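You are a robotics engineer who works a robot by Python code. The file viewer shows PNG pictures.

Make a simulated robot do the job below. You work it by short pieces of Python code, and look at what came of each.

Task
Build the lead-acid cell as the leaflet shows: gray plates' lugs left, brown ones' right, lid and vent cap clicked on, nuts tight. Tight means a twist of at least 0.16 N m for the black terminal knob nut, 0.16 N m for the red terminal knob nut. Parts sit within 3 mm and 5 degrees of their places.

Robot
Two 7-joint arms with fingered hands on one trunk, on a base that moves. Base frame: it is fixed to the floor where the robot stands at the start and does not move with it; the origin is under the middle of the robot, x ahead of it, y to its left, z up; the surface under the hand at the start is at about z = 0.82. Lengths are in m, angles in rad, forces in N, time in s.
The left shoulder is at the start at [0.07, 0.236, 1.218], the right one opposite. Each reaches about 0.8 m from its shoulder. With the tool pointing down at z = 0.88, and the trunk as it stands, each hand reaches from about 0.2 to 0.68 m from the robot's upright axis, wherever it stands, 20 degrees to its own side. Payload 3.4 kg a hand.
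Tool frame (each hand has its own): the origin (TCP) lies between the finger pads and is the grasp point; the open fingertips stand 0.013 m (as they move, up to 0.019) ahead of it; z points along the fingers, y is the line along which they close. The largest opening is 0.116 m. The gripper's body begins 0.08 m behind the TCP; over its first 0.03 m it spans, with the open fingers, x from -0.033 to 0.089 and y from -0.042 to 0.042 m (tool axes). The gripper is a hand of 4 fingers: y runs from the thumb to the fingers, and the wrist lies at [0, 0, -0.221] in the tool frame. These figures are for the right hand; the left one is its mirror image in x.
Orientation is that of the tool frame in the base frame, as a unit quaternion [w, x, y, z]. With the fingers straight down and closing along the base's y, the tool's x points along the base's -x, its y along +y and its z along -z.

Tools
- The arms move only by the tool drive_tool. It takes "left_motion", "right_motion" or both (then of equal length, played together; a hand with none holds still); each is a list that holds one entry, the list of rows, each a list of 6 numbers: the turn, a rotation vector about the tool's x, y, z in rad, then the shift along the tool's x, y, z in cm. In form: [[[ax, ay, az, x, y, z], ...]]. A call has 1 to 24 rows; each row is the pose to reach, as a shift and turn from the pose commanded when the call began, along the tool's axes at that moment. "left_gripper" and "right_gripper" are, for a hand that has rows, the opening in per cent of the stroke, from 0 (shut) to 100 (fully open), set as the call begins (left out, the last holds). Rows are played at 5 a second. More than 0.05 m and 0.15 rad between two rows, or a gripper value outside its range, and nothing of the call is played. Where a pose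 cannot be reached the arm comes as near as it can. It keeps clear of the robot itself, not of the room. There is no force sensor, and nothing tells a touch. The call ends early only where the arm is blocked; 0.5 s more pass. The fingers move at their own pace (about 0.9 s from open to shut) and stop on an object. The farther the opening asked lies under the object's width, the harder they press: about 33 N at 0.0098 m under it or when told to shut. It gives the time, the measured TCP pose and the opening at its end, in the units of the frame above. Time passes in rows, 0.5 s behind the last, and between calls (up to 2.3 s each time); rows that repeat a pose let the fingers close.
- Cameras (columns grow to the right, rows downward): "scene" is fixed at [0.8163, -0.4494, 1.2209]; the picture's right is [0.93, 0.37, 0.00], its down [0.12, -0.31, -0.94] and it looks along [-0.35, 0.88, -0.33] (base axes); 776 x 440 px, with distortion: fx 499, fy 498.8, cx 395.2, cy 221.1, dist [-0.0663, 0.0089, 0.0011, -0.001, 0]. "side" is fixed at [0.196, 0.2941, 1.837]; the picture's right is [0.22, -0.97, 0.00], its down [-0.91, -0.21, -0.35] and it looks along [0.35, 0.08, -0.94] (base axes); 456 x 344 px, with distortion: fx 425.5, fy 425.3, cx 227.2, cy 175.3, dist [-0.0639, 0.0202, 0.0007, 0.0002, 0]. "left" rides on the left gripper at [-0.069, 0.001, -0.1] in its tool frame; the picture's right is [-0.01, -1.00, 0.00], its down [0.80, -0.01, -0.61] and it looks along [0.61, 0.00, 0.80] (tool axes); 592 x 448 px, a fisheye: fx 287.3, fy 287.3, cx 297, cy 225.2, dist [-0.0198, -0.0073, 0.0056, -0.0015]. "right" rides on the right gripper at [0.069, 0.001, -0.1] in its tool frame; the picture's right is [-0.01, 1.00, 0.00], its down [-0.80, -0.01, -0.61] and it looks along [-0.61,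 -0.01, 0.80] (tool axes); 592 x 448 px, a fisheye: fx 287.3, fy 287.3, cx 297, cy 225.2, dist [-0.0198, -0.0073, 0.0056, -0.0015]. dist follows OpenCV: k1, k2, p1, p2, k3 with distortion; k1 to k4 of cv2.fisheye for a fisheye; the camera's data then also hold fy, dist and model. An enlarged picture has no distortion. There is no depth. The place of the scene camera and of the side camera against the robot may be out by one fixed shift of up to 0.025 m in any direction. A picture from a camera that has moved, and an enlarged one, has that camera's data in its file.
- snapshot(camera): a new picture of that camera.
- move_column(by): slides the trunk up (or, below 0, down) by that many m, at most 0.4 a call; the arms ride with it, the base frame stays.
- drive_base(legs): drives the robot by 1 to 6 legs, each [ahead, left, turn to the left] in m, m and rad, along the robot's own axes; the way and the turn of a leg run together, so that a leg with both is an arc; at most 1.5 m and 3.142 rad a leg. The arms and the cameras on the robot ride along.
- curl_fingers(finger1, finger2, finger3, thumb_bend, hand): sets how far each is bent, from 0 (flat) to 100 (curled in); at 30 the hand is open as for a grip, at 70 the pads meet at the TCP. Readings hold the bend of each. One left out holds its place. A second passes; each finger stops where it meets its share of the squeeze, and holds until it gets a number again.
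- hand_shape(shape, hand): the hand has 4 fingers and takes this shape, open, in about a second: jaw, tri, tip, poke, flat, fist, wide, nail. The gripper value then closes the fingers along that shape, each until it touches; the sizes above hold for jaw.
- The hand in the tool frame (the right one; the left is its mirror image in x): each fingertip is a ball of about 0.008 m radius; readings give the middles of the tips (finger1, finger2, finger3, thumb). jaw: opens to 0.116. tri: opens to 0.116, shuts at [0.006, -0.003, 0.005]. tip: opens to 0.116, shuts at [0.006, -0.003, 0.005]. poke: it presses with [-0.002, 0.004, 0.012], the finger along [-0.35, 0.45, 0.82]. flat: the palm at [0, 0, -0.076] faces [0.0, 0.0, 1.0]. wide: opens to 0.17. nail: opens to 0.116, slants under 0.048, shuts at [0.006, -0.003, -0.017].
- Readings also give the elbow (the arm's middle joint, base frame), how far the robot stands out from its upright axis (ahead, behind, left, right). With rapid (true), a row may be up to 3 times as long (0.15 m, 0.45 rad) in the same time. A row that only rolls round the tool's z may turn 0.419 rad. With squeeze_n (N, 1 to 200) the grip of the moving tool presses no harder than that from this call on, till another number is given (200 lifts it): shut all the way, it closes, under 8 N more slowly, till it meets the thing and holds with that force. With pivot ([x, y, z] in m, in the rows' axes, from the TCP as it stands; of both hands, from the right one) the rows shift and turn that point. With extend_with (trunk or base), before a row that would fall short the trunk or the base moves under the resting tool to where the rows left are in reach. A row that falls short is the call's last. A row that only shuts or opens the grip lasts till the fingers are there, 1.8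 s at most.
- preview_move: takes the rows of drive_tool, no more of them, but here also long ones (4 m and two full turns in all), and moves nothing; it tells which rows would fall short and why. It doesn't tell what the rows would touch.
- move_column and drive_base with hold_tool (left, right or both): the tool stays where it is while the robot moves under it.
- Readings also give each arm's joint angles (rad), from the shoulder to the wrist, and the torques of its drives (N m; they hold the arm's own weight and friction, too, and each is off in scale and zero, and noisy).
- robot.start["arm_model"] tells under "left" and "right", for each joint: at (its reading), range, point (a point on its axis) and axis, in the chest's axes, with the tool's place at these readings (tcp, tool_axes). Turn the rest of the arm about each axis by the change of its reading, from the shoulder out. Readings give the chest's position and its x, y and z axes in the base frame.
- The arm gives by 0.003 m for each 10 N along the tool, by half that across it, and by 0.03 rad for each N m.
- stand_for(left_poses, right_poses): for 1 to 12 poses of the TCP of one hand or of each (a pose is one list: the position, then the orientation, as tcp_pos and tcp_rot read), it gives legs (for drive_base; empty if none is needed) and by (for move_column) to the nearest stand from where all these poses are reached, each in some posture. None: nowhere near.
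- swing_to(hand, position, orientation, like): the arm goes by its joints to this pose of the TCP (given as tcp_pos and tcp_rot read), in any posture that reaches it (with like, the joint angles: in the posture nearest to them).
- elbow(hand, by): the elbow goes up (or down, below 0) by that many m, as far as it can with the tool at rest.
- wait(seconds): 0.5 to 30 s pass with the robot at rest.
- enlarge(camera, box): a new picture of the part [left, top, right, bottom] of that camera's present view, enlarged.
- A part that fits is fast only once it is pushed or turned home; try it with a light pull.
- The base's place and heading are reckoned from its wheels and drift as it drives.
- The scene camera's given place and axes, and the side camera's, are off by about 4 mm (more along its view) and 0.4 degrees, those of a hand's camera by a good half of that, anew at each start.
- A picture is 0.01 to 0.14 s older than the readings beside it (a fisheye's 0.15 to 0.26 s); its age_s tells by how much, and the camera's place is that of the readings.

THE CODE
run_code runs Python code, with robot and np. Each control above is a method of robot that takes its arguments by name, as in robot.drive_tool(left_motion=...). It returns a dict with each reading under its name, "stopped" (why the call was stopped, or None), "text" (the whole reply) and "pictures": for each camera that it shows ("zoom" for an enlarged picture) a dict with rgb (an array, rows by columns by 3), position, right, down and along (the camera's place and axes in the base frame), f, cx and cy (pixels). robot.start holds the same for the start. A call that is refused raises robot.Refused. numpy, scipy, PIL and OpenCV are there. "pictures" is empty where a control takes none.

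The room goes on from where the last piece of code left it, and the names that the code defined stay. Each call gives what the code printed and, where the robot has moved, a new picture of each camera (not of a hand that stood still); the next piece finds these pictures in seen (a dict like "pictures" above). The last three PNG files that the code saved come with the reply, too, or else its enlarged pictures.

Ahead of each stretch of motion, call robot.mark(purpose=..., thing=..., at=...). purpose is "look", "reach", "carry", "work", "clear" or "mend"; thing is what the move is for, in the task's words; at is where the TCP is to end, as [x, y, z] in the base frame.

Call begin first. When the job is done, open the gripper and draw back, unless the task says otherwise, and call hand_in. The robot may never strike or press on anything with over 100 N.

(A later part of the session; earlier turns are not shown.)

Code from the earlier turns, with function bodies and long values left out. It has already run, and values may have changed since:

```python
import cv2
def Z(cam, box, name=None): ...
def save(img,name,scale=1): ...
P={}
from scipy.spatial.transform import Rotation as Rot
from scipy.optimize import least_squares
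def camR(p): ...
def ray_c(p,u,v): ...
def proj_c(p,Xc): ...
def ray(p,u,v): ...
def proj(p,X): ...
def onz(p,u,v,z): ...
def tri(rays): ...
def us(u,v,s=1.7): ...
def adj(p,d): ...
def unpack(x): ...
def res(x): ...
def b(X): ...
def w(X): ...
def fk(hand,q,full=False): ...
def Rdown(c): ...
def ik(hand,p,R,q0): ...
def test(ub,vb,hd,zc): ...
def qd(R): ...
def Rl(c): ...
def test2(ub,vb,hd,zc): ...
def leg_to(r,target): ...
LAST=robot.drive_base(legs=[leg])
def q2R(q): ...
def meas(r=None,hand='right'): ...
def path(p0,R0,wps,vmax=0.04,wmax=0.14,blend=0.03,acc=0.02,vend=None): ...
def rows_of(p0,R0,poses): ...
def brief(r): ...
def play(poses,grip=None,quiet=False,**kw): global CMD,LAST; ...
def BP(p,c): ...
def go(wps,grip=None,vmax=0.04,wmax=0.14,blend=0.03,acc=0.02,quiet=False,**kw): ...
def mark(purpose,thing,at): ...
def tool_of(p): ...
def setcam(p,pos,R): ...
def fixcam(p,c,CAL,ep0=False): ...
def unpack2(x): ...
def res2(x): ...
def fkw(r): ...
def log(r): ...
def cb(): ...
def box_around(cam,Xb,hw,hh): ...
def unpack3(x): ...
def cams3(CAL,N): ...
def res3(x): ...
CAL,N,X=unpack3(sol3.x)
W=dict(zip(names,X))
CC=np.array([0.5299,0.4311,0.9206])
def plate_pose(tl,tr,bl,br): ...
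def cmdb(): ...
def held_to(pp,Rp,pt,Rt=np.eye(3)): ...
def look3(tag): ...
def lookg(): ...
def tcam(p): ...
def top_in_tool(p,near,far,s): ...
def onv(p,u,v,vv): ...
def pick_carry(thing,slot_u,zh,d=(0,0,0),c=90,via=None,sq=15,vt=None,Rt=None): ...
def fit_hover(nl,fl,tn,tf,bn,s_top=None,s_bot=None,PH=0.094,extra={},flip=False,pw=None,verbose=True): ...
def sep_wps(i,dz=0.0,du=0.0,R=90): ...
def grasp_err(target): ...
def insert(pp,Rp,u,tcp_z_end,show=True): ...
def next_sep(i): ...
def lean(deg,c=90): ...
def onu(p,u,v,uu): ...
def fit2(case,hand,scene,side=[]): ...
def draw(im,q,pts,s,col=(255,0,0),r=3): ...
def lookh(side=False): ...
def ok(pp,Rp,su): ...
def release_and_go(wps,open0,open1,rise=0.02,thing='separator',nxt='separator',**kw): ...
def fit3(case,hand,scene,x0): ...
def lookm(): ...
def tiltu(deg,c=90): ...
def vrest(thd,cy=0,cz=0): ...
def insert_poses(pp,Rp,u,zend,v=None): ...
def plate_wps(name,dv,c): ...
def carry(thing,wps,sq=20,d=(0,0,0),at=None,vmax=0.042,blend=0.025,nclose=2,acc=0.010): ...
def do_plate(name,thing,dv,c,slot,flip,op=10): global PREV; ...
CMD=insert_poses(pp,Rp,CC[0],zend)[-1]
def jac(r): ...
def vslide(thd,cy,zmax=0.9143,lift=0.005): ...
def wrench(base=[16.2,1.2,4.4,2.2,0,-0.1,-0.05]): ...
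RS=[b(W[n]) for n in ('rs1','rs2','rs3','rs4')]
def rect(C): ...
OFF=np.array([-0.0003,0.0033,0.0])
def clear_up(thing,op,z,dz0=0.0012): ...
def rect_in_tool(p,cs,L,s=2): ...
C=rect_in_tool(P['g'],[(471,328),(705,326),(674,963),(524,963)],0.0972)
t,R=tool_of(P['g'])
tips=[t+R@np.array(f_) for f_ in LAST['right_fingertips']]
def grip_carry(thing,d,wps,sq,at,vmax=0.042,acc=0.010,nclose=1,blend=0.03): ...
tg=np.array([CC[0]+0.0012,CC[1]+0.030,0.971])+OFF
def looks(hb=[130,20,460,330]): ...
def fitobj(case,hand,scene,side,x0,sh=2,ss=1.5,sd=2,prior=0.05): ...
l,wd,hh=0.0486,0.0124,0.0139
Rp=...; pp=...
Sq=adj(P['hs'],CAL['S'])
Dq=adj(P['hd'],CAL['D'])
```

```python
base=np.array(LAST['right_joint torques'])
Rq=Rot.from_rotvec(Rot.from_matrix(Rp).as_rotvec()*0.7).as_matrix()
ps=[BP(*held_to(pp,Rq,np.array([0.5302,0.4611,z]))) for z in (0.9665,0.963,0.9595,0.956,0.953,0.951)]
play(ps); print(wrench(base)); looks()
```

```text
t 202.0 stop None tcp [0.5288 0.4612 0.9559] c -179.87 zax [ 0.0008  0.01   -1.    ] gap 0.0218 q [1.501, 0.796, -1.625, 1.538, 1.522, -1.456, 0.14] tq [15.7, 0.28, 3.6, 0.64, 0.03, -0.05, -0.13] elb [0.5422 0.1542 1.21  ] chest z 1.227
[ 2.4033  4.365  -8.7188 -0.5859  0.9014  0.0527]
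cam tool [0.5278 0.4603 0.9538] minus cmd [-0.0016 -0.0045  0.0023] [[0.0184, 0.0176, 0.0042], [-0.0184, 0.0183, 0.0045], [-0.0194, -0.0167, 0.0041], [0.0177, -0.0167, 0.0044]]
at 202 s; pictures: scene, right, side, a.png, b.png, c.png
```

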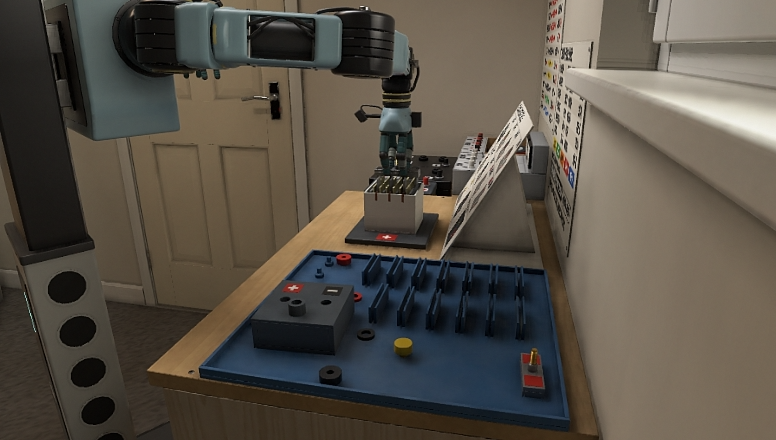

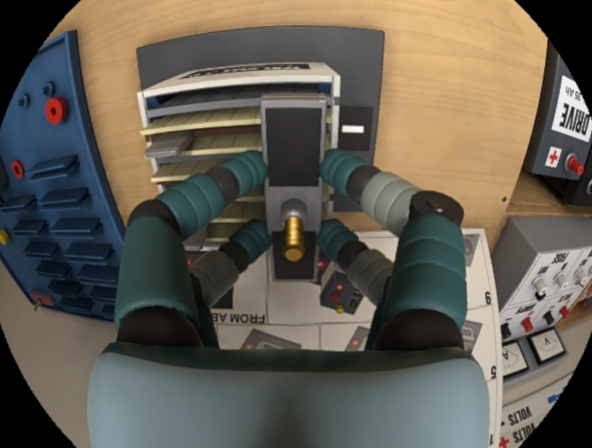

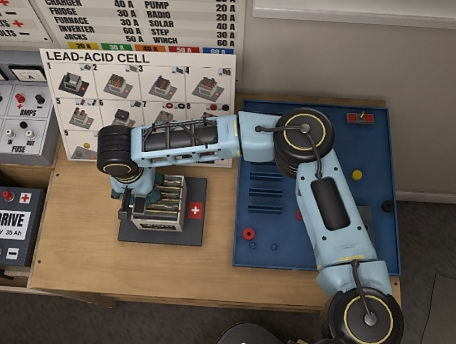

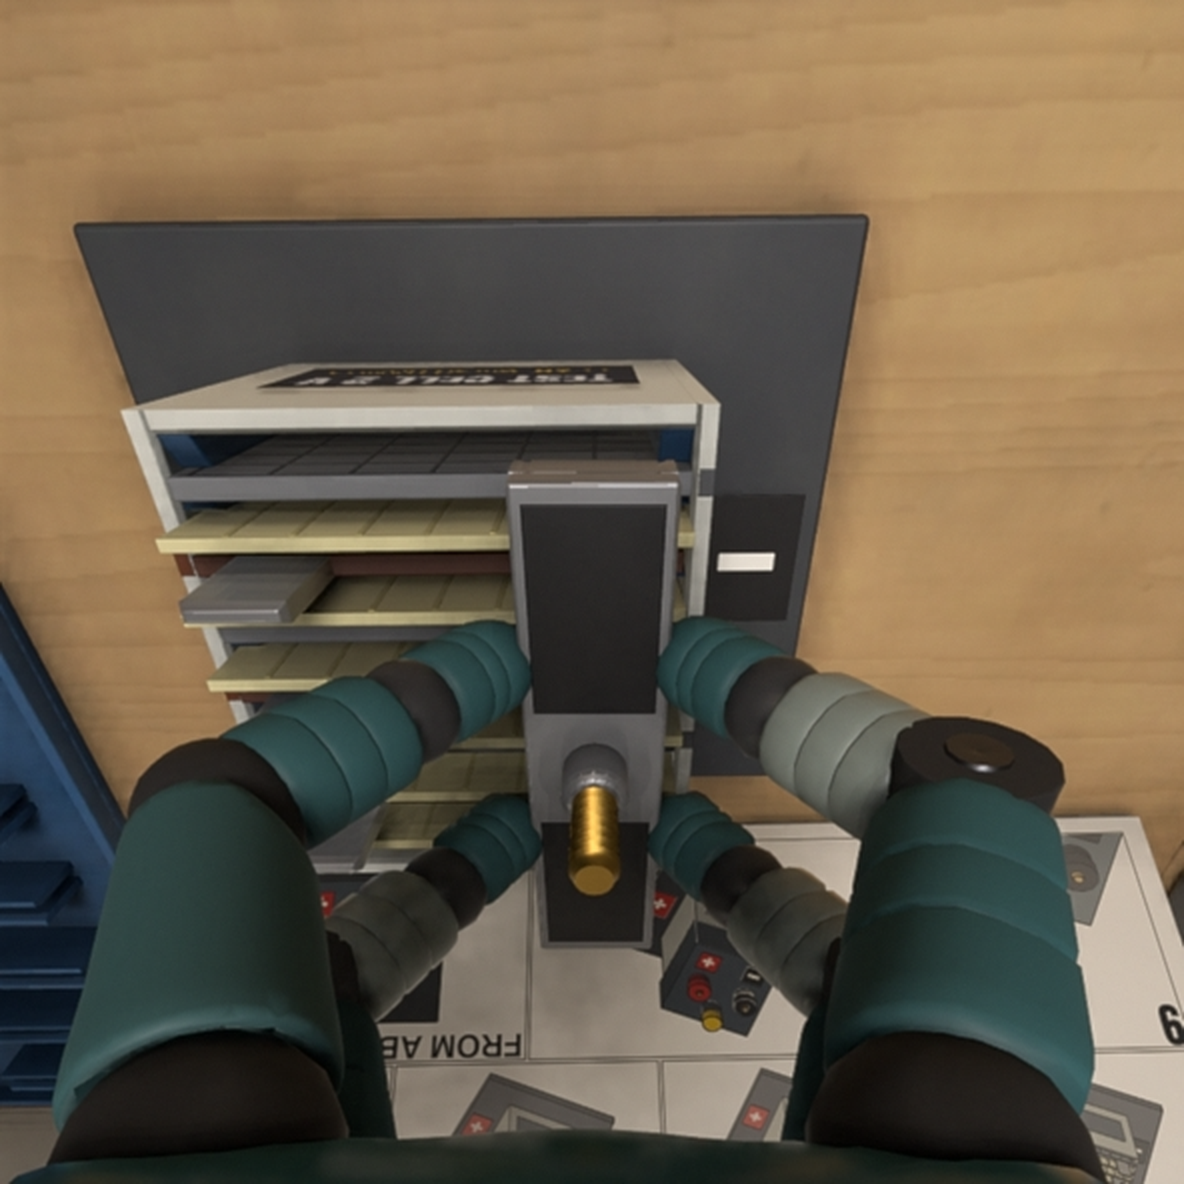

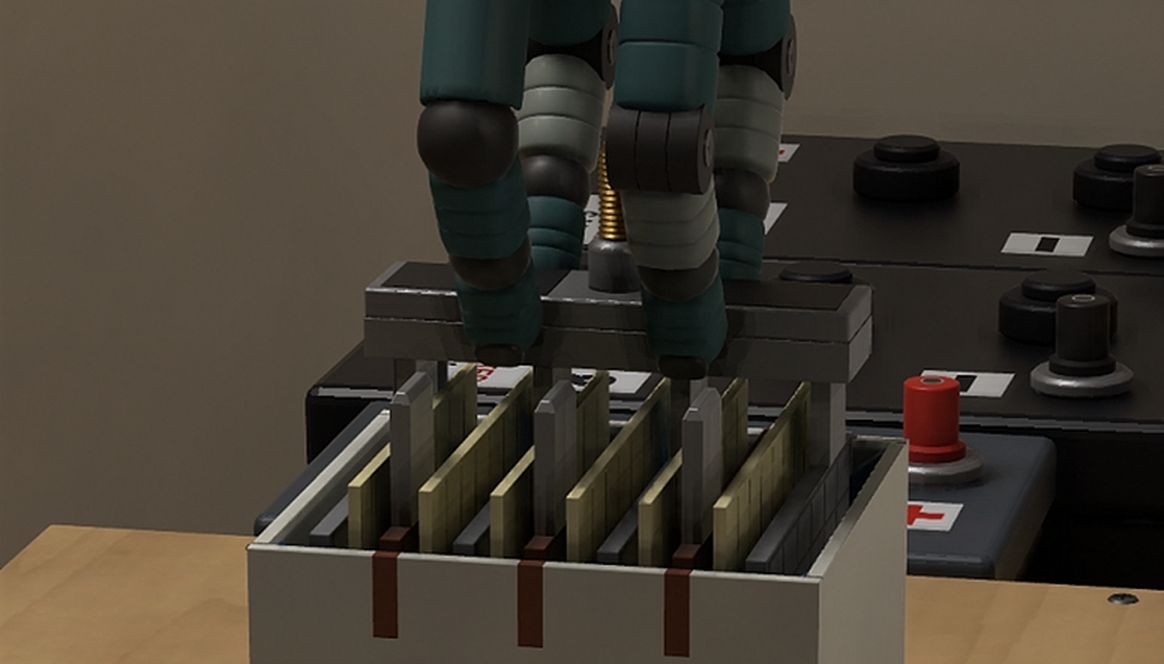

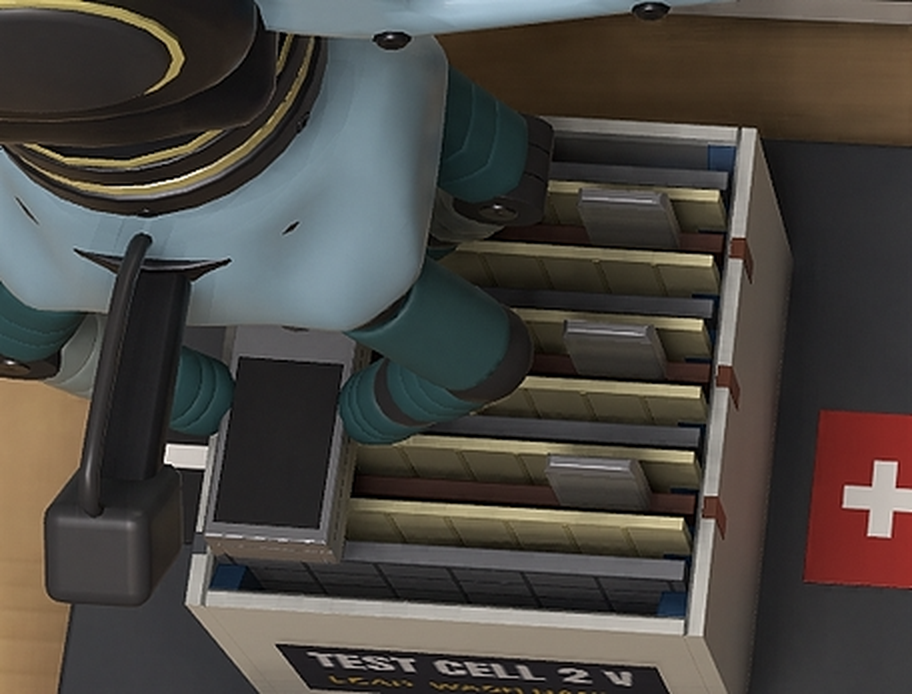

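```python
Sq=adj(P['hs'],CAL['S']); print(onv(Sq,*us(365,288,1.5),0.4611-wd),onv(Sq,*us(850,312,1.5),0.4611-wd))
clear_up('black strap',33,1.003,dz0=0.003)
c,hd,_,_=rect(RS); g=np.array([0.8053,-0.0543,0.8445])+OFF
def red_path(dz=0):
    return path(*CMD,[BP([0.60,0.22,1.0],140),BP([0.77,-0.03,0.93],lean(7,hd)),BP(g+[0,0,0.04],lean(6,hd)),BP(g,hd)],vmax=0.044,wmax=0.145,acc=0.012,blend=0.02)
ps=red_path(); print(len(ps))
r=robot.preview_move(right_motion=[rows_of(*CMD,ps)]); print(r['text'])
for p_,R_ in ps[-9:]: print(b(p_), b(p_-0.221*R_[:,2]))
```

```text
[0.4811 0.4487 0.9545] [0.5784 0.4487 0.9546]
19
every row is in reach
right fingertips at the last pose, as now bent (base frame): [[0.826, 0.102, 0.838], [0.833, 0.064, 0.838], [0.78, 0.055, 0.838], [0.773, 0.091, 0.839]]
[0.6787 0.1043 0.9676] [0.6662 0.1014 1.1882]
[0.7026 0.0692 0.9578] [0.6862 0.0664 1.1781]
[0.7264 0.0341 0.9479] [0.7062 0.0319 1.168 ]
[ 0.7503 -0.001   0.9381] [ 0.7263 -0.0022  1.1578]
[ 0.7744 -0.0315  0.9232] [ 0.7483 -0.0316  1.1426]
[ 0.7971 -0.0462  0.8939] [ 0.7736 -0.0462  1.1136]
[ 0.8048 -0.0509  0.8679] [ 0.7914 -0.0509  1.0885]
[ 0.805  -0.051   0.8504] [ 0.8016 -0.051   1.0714]
[ 0.805  -0.051   0.8445] [ 0.805  -0.051   1.0655]
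at 204 s; pictures: scene, right, side
```

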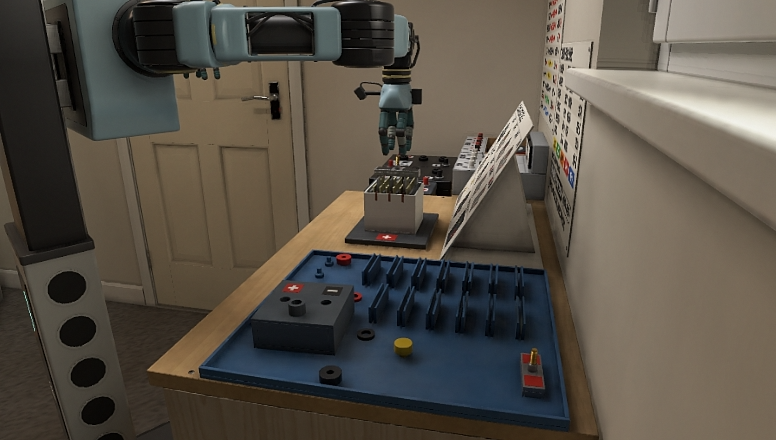

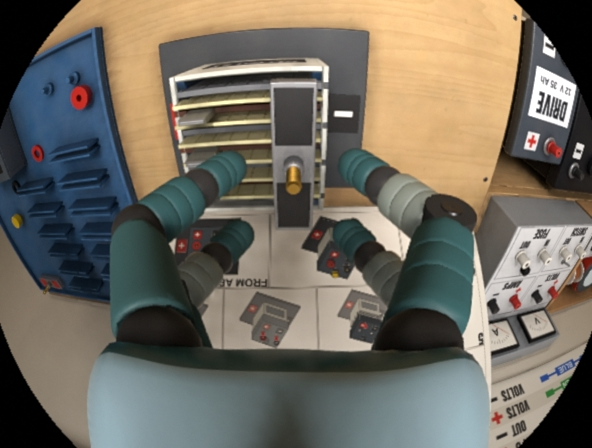

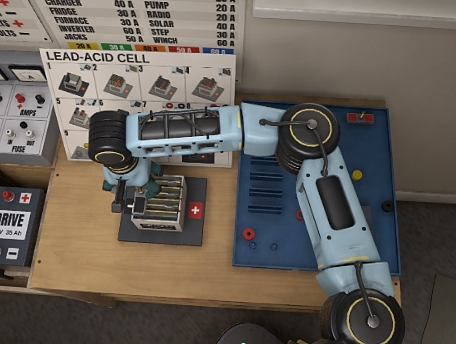

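```python
Sq=adj(P['S_strap'],CAL['S'])
rim=[b(onz(Sq,*us(*uv,1.7),0.8356)) for uv in [(1243,300),(1270,500)]]; print('rim inner top',rim)
assert min(r_[0] for r_ in rim)>0.842
mark('reach','red strap',g); play(ps,grip=30)
P['g']=Z('right',[170,40,420,330]); P['gs']=Z('scene',[470,300,600,410])
print(b(tool_of(P['g'])[0]))
save(P['g']['rgb'],'a.png',2); save(P['gs']['rgb'],'b.png',1.2)
```

```text
rim inner top [array([ 0.837 , -0.0097,  0.8356]), array([ 0.8363, -0.0663,  0.8356])]
Traceback (most recent call last):
  File "code69", line 4, in <module>
    assert min(r_[0] for r_ in rim)>0.842
           ^^^^^^^^^^^^^^^^^^^^^^^^^^^^^^
AssertionError
at 204 s; pictures: none, as the robot has not moved
```

```python
P['rim']=Z('scene',[505,335,585,415]); P['rimd']=Z('side',[335,95,395,135])
Sq=adj(P['rim'],CAL['S']); Dq=adj(P['rimd'],CAL['D'])
im=cv2.resize(P['rim']['rgb'],None,fx=1.5,fy=1.5,interpolation=cv2.INTER_CUBIC); im=np.clip(im*1.8,0,255).astype(np.uint8)
draw(im,Sq,[np.array([u,-0.055,0.8356]) for u in (0.835,0.84,0.845,0.85)],1.5); draw(im,Sq,[np.array([u,-0.055,0.8262]) for u in (0.835,0.84,0.845,0.85)],1.5,(0,255,0)); save(im[:,300:1000],'a.png')
im=cv2.resize(P['rimd']['rgb'],None,fx=2,fy=2,interpolation=cv2.INTER_CUBIC); im=np.clip(im*1.5,0,255).astype(np.uint8)
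draw(im,Dq,[np.array([u,-0.075,0.8356]) for u in (0.835,0.84,0.845,0.85)],2); draw(im,Dq,[np.array([u,-0.035,0.8262]) for u in (0.835,0.84,0.845,0.85)],2,(0,255,0)); save(im,'b.png')
```

```text
at 204 s; pictures: a.png, b.png
```

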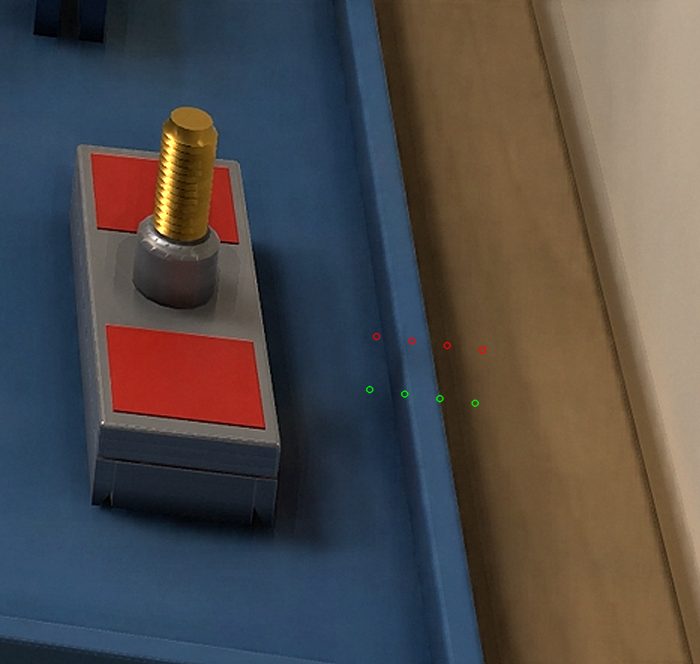

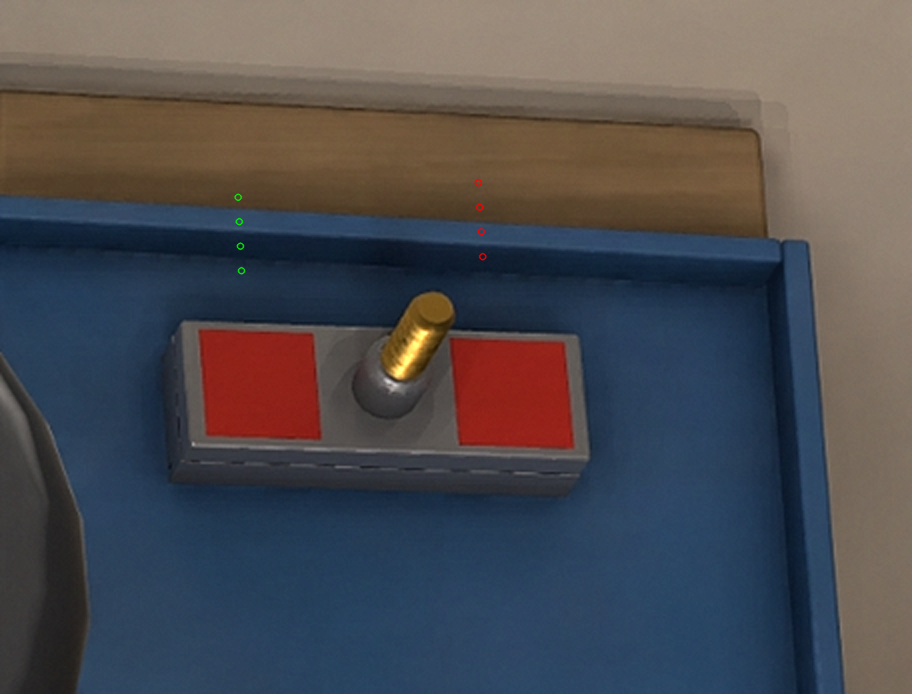

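```python
hd=90.7; g=np.array([0.8044,-0.0543,0.8485])+OFF
ps=red_path(); r=robot.preview_move(right_motion=[rows_of(*CMD,ps)]); assert 'every row is in reach' in r['text']
mark('reach','red strap',g-[0,0,0.007]); play(ps,grip=27)
P['g']=Z('right',[170,40,420,330]); P['gs']=Z('scene',[490,320,590,410])
print(b(tool_of(P['g'])[0]),LAST['right_fingertips'])
save(P['g']['rgb'],'a.png',2); save(np.clip(P['gs']['rgb']*1.6,0,255).astype(np.uint8),'b.png',1.2)
```

```text
t 208.7 stop None tcp [ 0.8034 -0.0537  0.8473] c 90.84 zax [ 0.  0. -1.] gap 0.0304 q [1.335, 1.466, -2.129, 0.667, 2.227, -1.091, -0.007] tq [6.33, 3.36, 1.67, -1.82, -0.02, -0.01, 0.0] elb [ 0.5268 -0.0373  1.1969] chest z 1.2215
[ 0.806  -0.055   0.8471] [[0.0183, 0.023, 0.0047], [-0.019, 0.0228, 0.0032], [-0.0188, -0.0238, 0.003], [0.0179, -0.0241, 0.0047]]
at 209 s; pictures: scene, right, side, a.png, b.png
```

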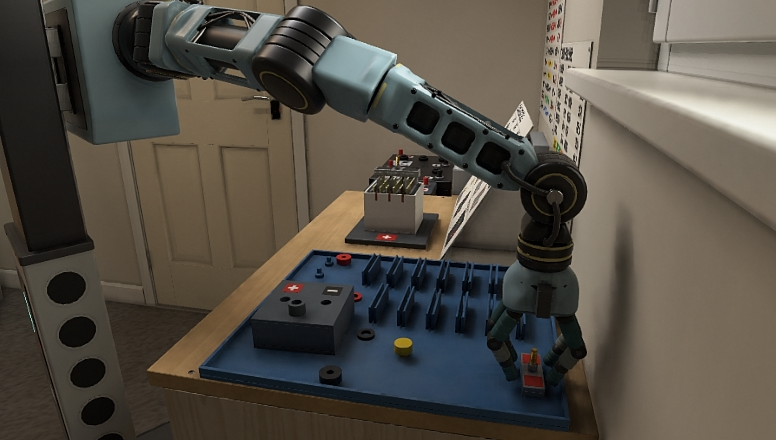

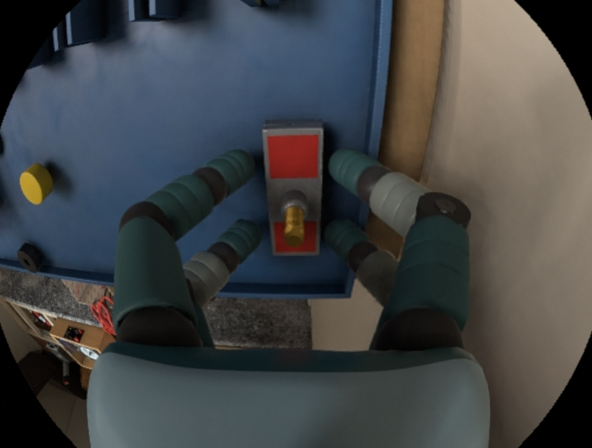

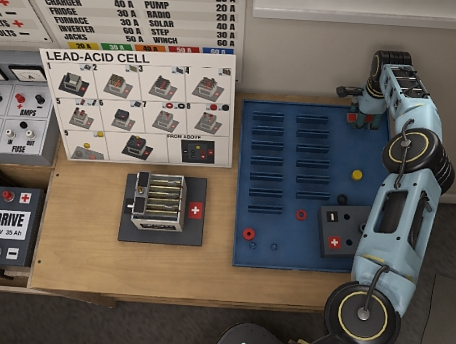

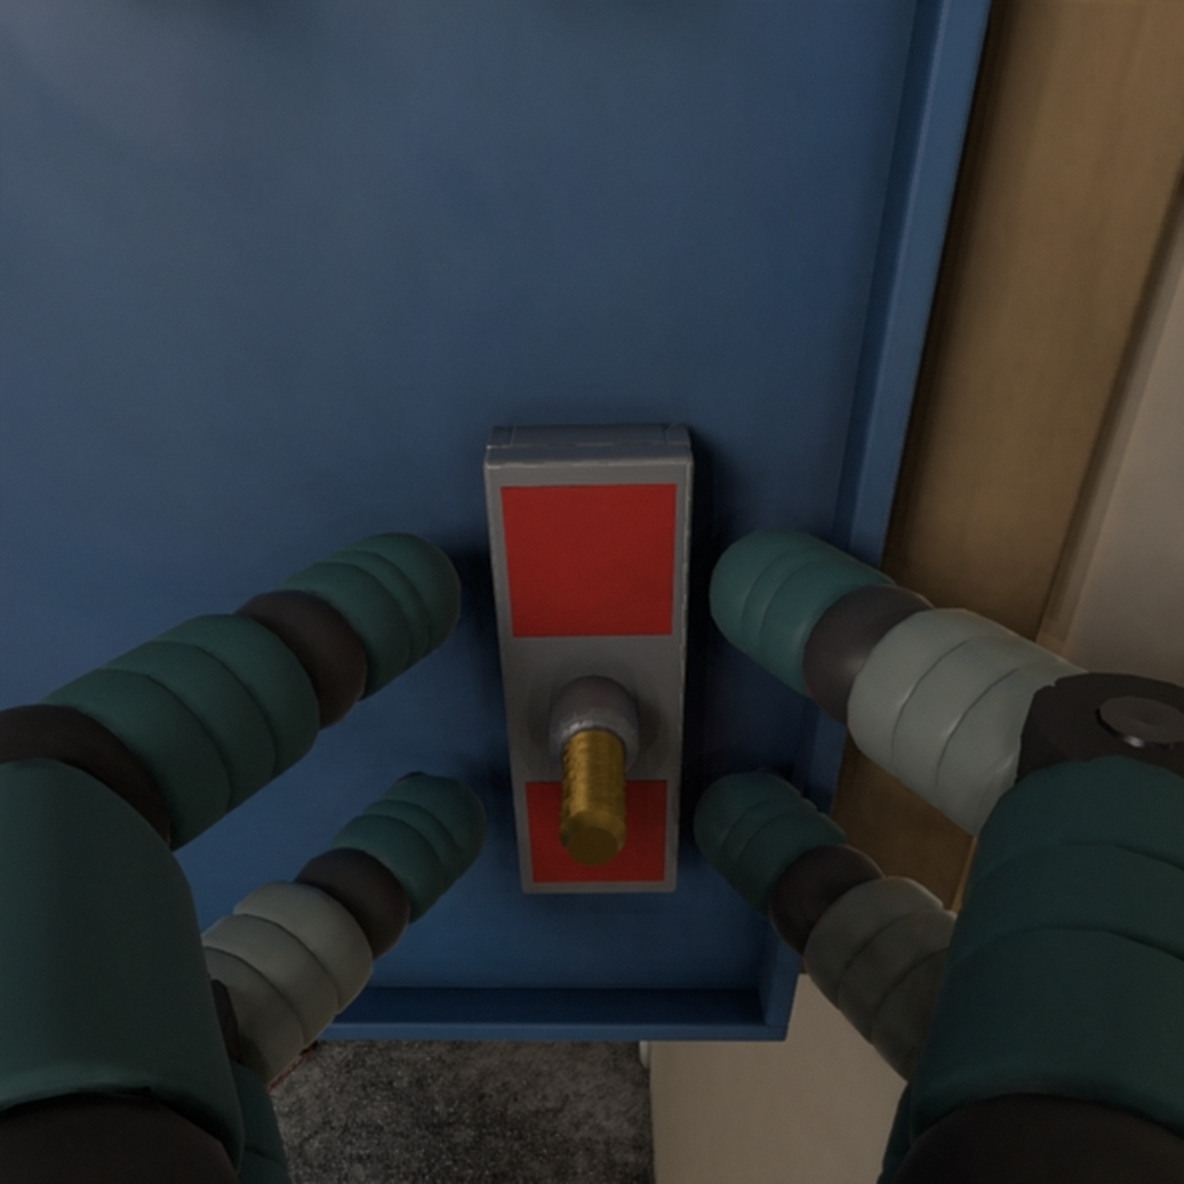

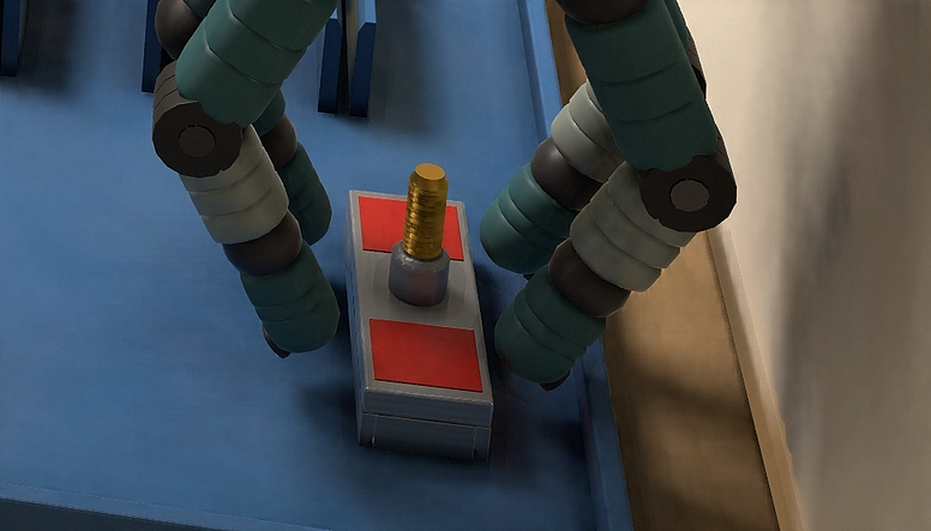

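```python
C=rect_in_tool(P['g'],[(484,464),(693,460),(676,892),(523,893)],0.0695); m=C.mean(0); print(m)
dz=-(m[2]+0.0002); assert -0.009<dz<-0.003
tg=np.array([CC[0]+0.0003+m[0],CC[1]-0.0305,0.971])+OFF
grip_carry('red strap',(-0.0003,0,dz),lambda p,R:[(p+[-0.002,0,0.028],lean(4,hd)),([0.765,-0.03,0.92],lean(6,hd)),([0.60,0.22,1.0],150),(tg+[0,0,0.03],180),(tg,180)],15,tg-[0,0,0.018],nclose=2,blend=0.02,vmax=0.045,acc=0.013)
looks()
```

```text
[[ 0.0343 -0.0121  0.0073]
 [ 0.0346  0.0126  0.0073]
 [-0.0351  0.0134  0.0073]
 [-0.0351 -0.0115  0.0073]]
[-0.0003  0.0006  0.0073]
rows 20
t 215.2 stop None tcp [0.5289 0.3987 0.9696] c 179.9 zax [-0.0037  0.0043 -1.    ] gap 0.0189 q [1.471, 1.023, -1.539, 1.796, 1.508, -1.524, 0.169] tq [15.64, 0.34, 5.13, 1.88, 0.03, -0.03, -0.03] elb [0.5524 0.0937 1.2079] chest z 1.2237
cam tool [0.529  0.3989 0.9711] minus cmd [-0.0006 -0.005   0.0001] [[0.0192, 0.0194, 0.005], [-0.0193, 0.0193, 0.0043], [-0.0185, -0.0162, 0.0036], [0.0182, -0.016, 0.0039]]
at 215 s; pictures: scene, right, side, a.png, b.png, c.png
```

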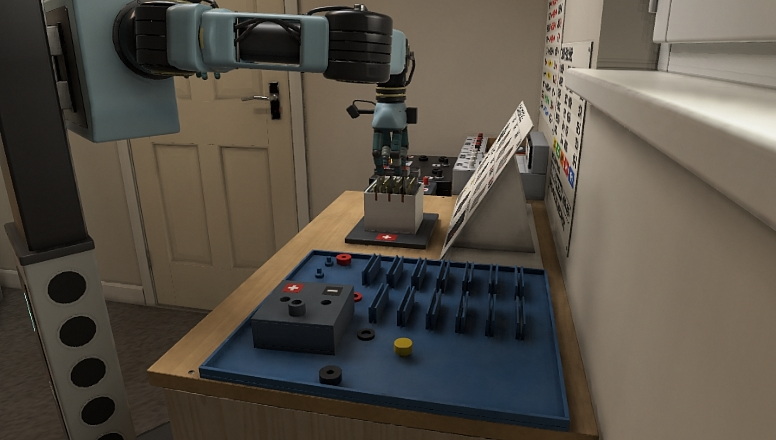

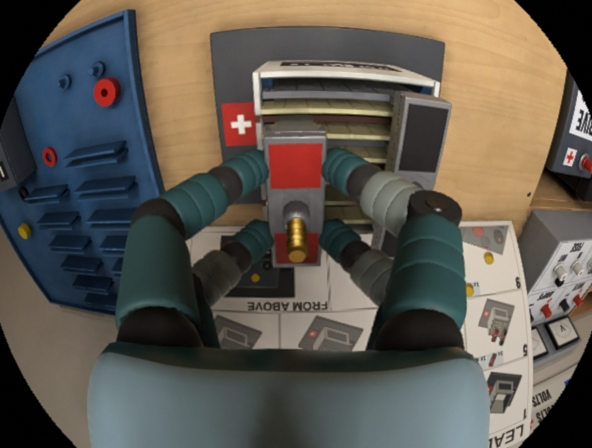

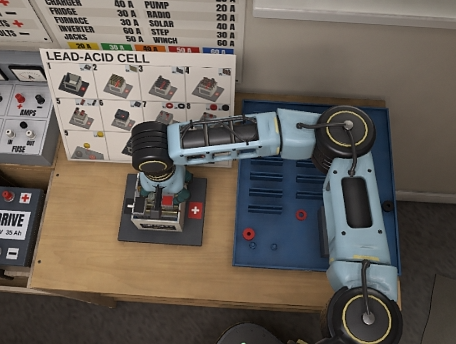

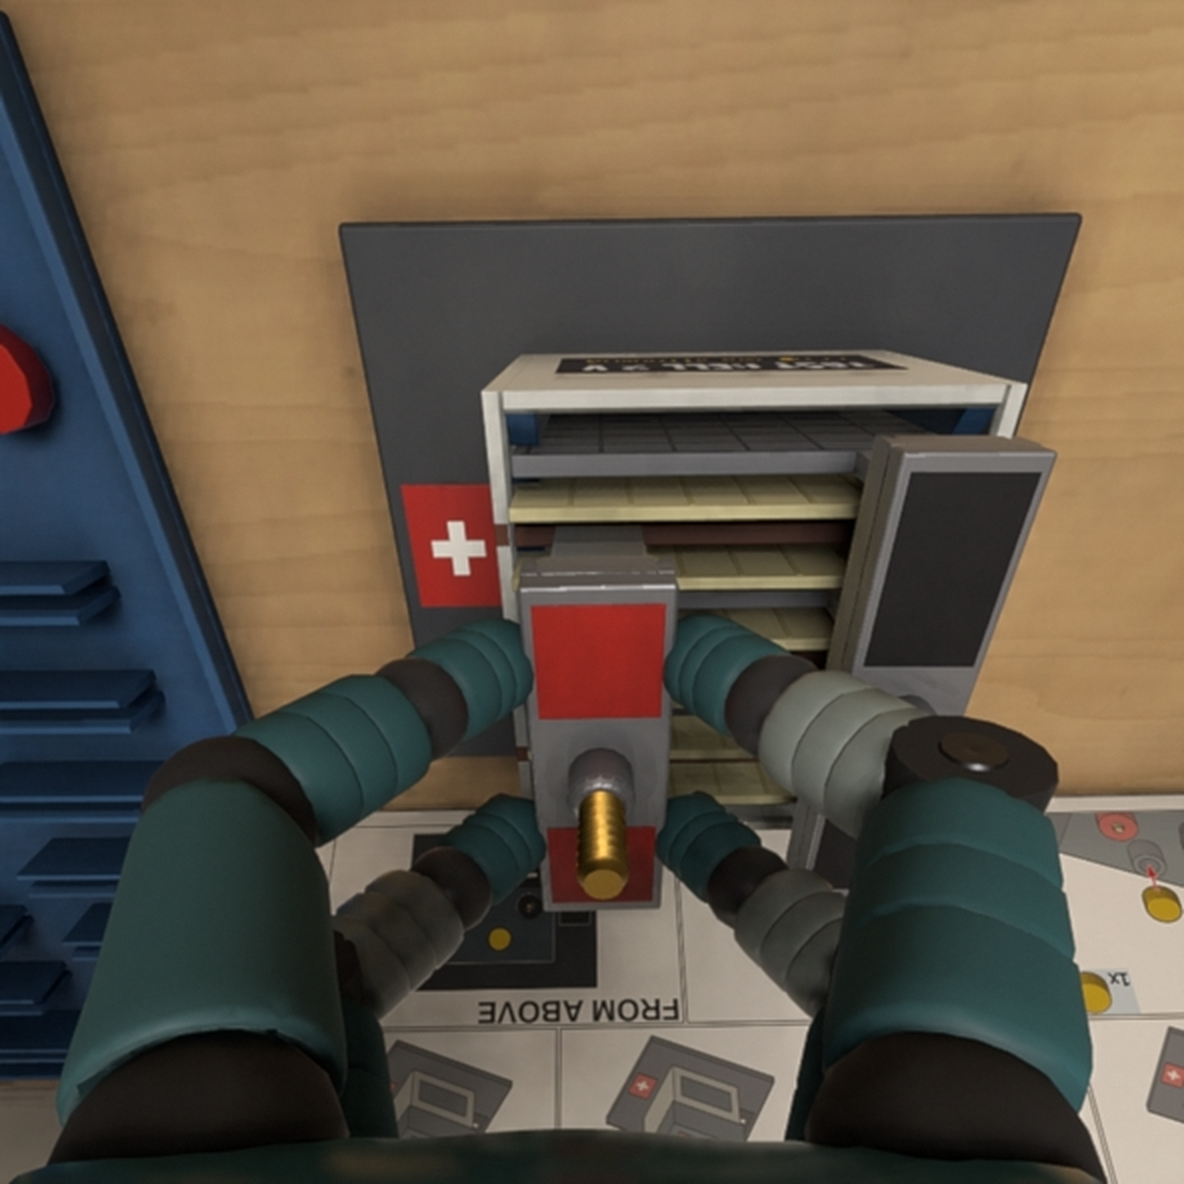

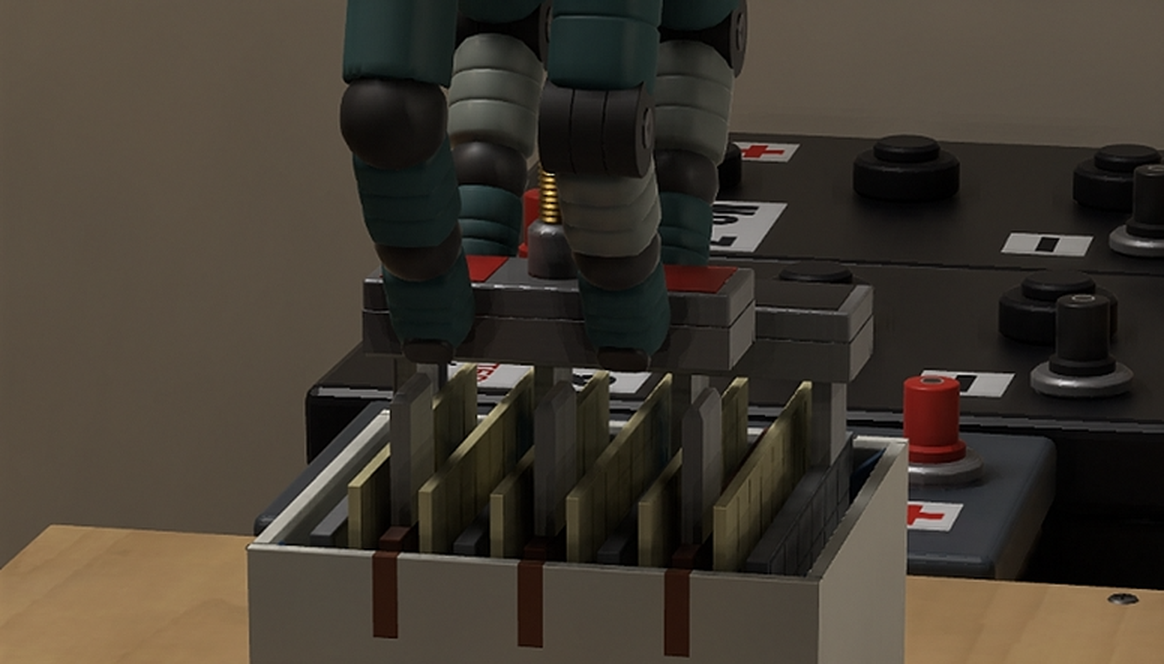

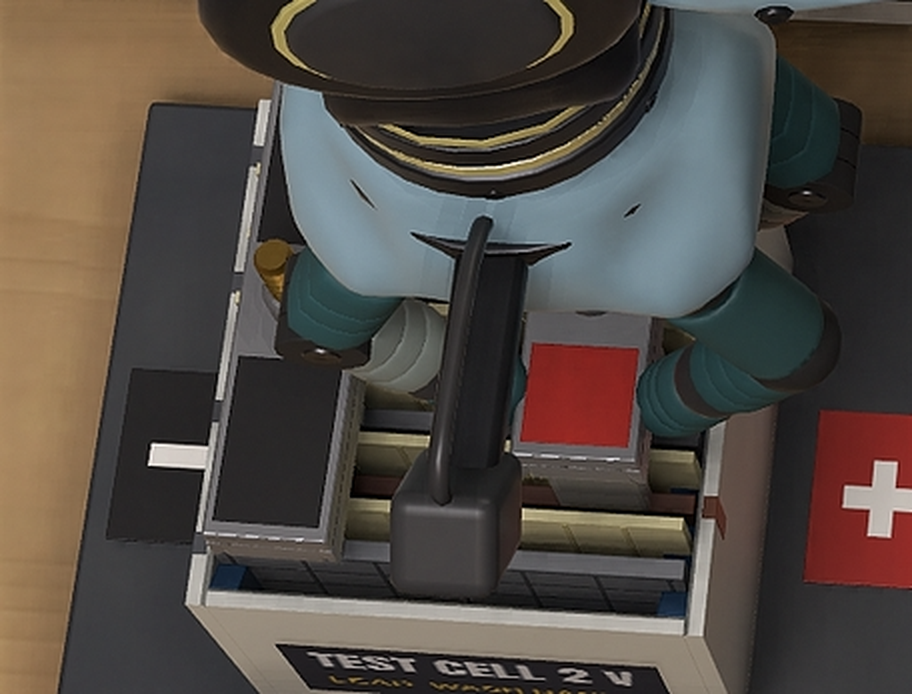

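```python
l=0.03475
pp,Rp=fitobj({'cNR':(482,392),'cNL':(1028,383)},[((-l,-wd,0),(521,589)),((-l,wd,0),(677,587)),((l,wd,0),(661,908)),((l,-wd,0),(544,908))],
 [((l,-wd,0),(729,294)),((l,-wd,-hh),(727,368)),((l,wd,0),(755,268))],[((-l,wd,0),(511,452)),((-l,-wd,0),(640,456))],[0.53,0.401,0.971,0,0,0])
assert np.linalg.norm(pp[:2]-[0.5303,0.4010])<0.003 and Rot.from_matrix(Rp).magnitude()<0.04
base=np.array(LAST['right_joint torques'])
Rq=Rot.from_rotvec(Rot.from_matrix(Rp).as_rotvec()*0.7).as_matrix()
ps=[BP(*held_to(pp,Rq,np.array([0.5303,0.4007,z]))) for z in (0.9665,0.963,0.9595,0.956,0.953,0.951)]
play(ps); print(wrench(base)); P['hs']=Z('scene',box_around('scene',CC+[0,0,0.03],44,30)); save(P['hs']['rgb'],'b.png',1.5)
```

```text
cam corr [0.4812 0.128  0.5777] pos [0.5314 0.4002 0.9712] deg [-0.9413 -0.1911 -0.1986] res [ 3.7 -1.3 -1.4  0.  -3.1  0.3  1.6 -0.2 -0.9 -0.5  0.4  1.9  0.8  0.9  1.7  1.   0.2 -0.3 -1.3  0.6 -2.2  2.9]
tool minus cmd [-0.1077 -4.9169  0.7186]
t 216.9 stop None tcp [0.5272 0.401  0.9542] c -179.63 zax [-0.0029  0.0143 -0.9999] gap 0.0195 q [1.442, 1.018, -1.569, 1.789, 1.482, -1.464, 0.162] tq [13.21, 0.08, 3.29, 1.18, 0.15, 0.21, -0.08] elb [0.5505 0.0935 1.2076] chest z 1.2279
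[ 1.8549  2.9398 -6.6766 -0.4076  0.5822  0.0615]
at 217 s; pictures: scene, right, side, b.png
```

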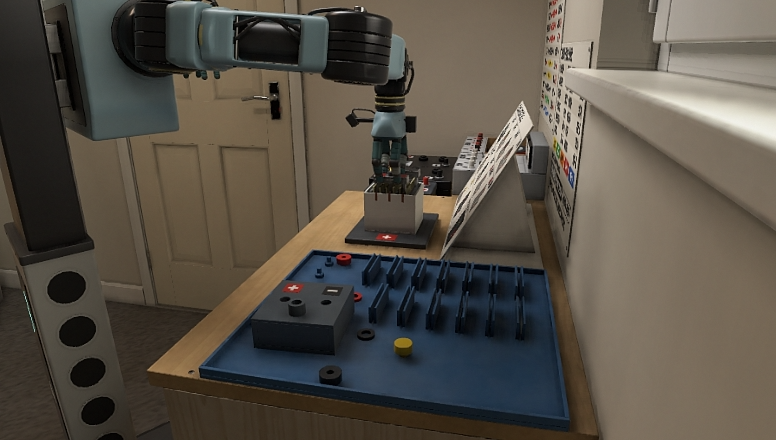

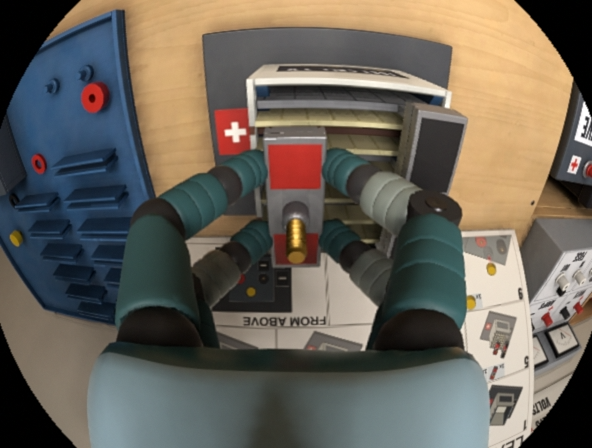

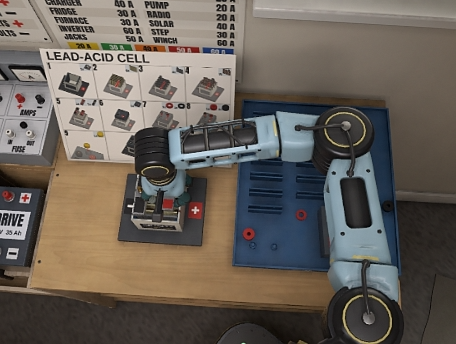

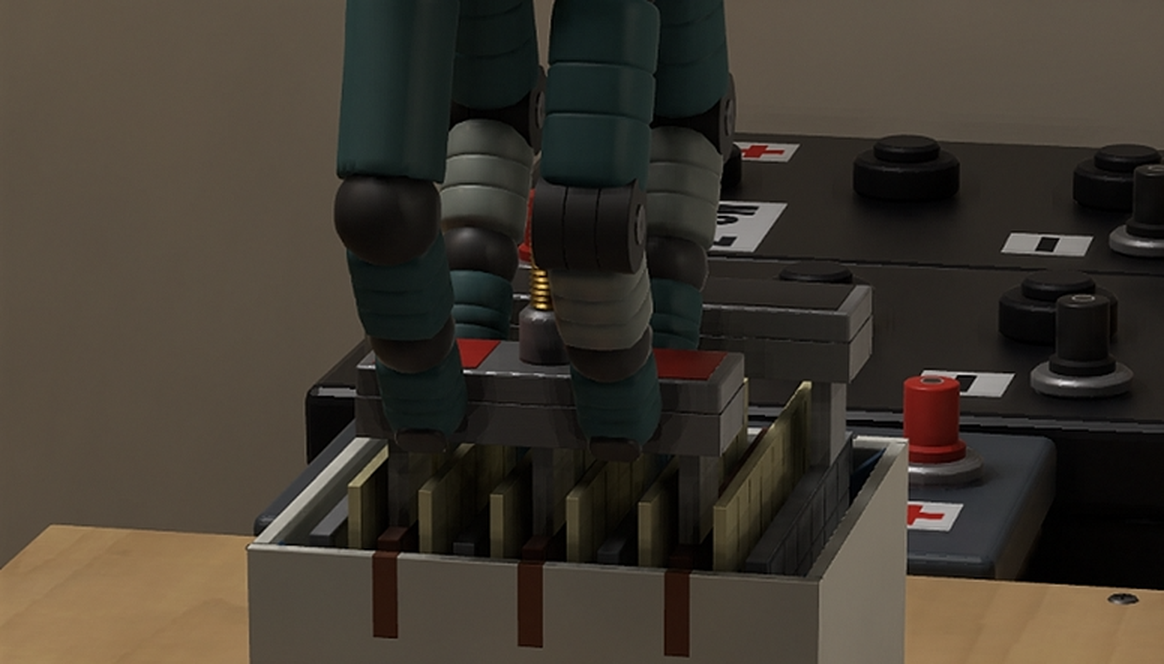

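```python
Sq=adj(P['hs'],CAL['S']); print(onv(Sq,*us(720,380,1.5),0.4007-wd))
clear_up('red strap',30,1.010,dz0=0.003)
LD=[b(W[n]) for n in ('lidA','lidB','lidC','lidD')]; lc=np.mean(LD,0)
d=(LD[1]+LD[2]-LD[0]-LD[3])/2; d2=(LD[0]+LD[1]-LD[2]-LD[3])/2; lyaw=(np.degrees(np.arctan2(d[1],d[0]))+np.degrees(np.arctan2(d2[1],d2[0]))-90)/2
print(lc,np.linalg.norm(d),np.linalg.norm(d2),lyaw)
Rl=Rot.from_euler('z',lyaw,degrees=True).as_matrix()
for n in ('holeP','holeM','vent','plus'): print(n,Rl.T@(b(W[n])-lc))
g=np.array([lc[0],lc[1],0.866])+OFF
go1=path(*CMD,[BP([0.53,0.20,0.975],135),BP(g+[0,0,0.05],90+lyaw),BP(g,90+lyaw)],vmax=0.044,wmax=0.145,acc=0.012,blend=0.025)
tg=np.array([CC[0],CC[1],1.03])+OFF
go2=path(*go1[-1],[BP(g+[0,0,0.05],90+lyaw),BP([0.54,0.20,1.02],140),BP(tg+[0,0,0.01],180)],vmax=0.08,wmax=0.3,acc=0.05,blend=0.025)
r=robot.preview_move(right_motion=[rows_of(*CMD,(go1+go2)[:24])]); print(len(go1),len(go2),r['text'])
P['hd']=Z('side',box_around('side',CC+[0,0,0.02],36,28)); P['hs']=Z('scene',box_around('scene',CC+[0,0,0.03],44,30)); P['h']=Z('right',[170,30,430,290])
save(P['hs']['rgb'],'b.png',1.5); save(P['h']['rgb'],'a.png',1.5)
```

```text
[0.5643 0.3883 0.9553]
[ 0.4963 -0.0024  0.8711] 0.1109186007577281 0.1157294423410672 3.63843869141634
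holeP [-0.0301  0.0001  0.0004]
holeM [ 0.0298 -0.      0.0002]
vent [-0.0003 -0.0341  0.0164]
plus [-0.0301  0.0341  0.0012]
15 8 every row is in reach
right fingertips at the last pose, as now bent (base frame): [[0.429, 0.534, 1.035], [0.467, 0.541, 1.035], [0.475, 0.489, 1.036], [0.439, 0.483, 1.035]]
at 218 s; pictures: scene, right, side, b.png, a.png
```

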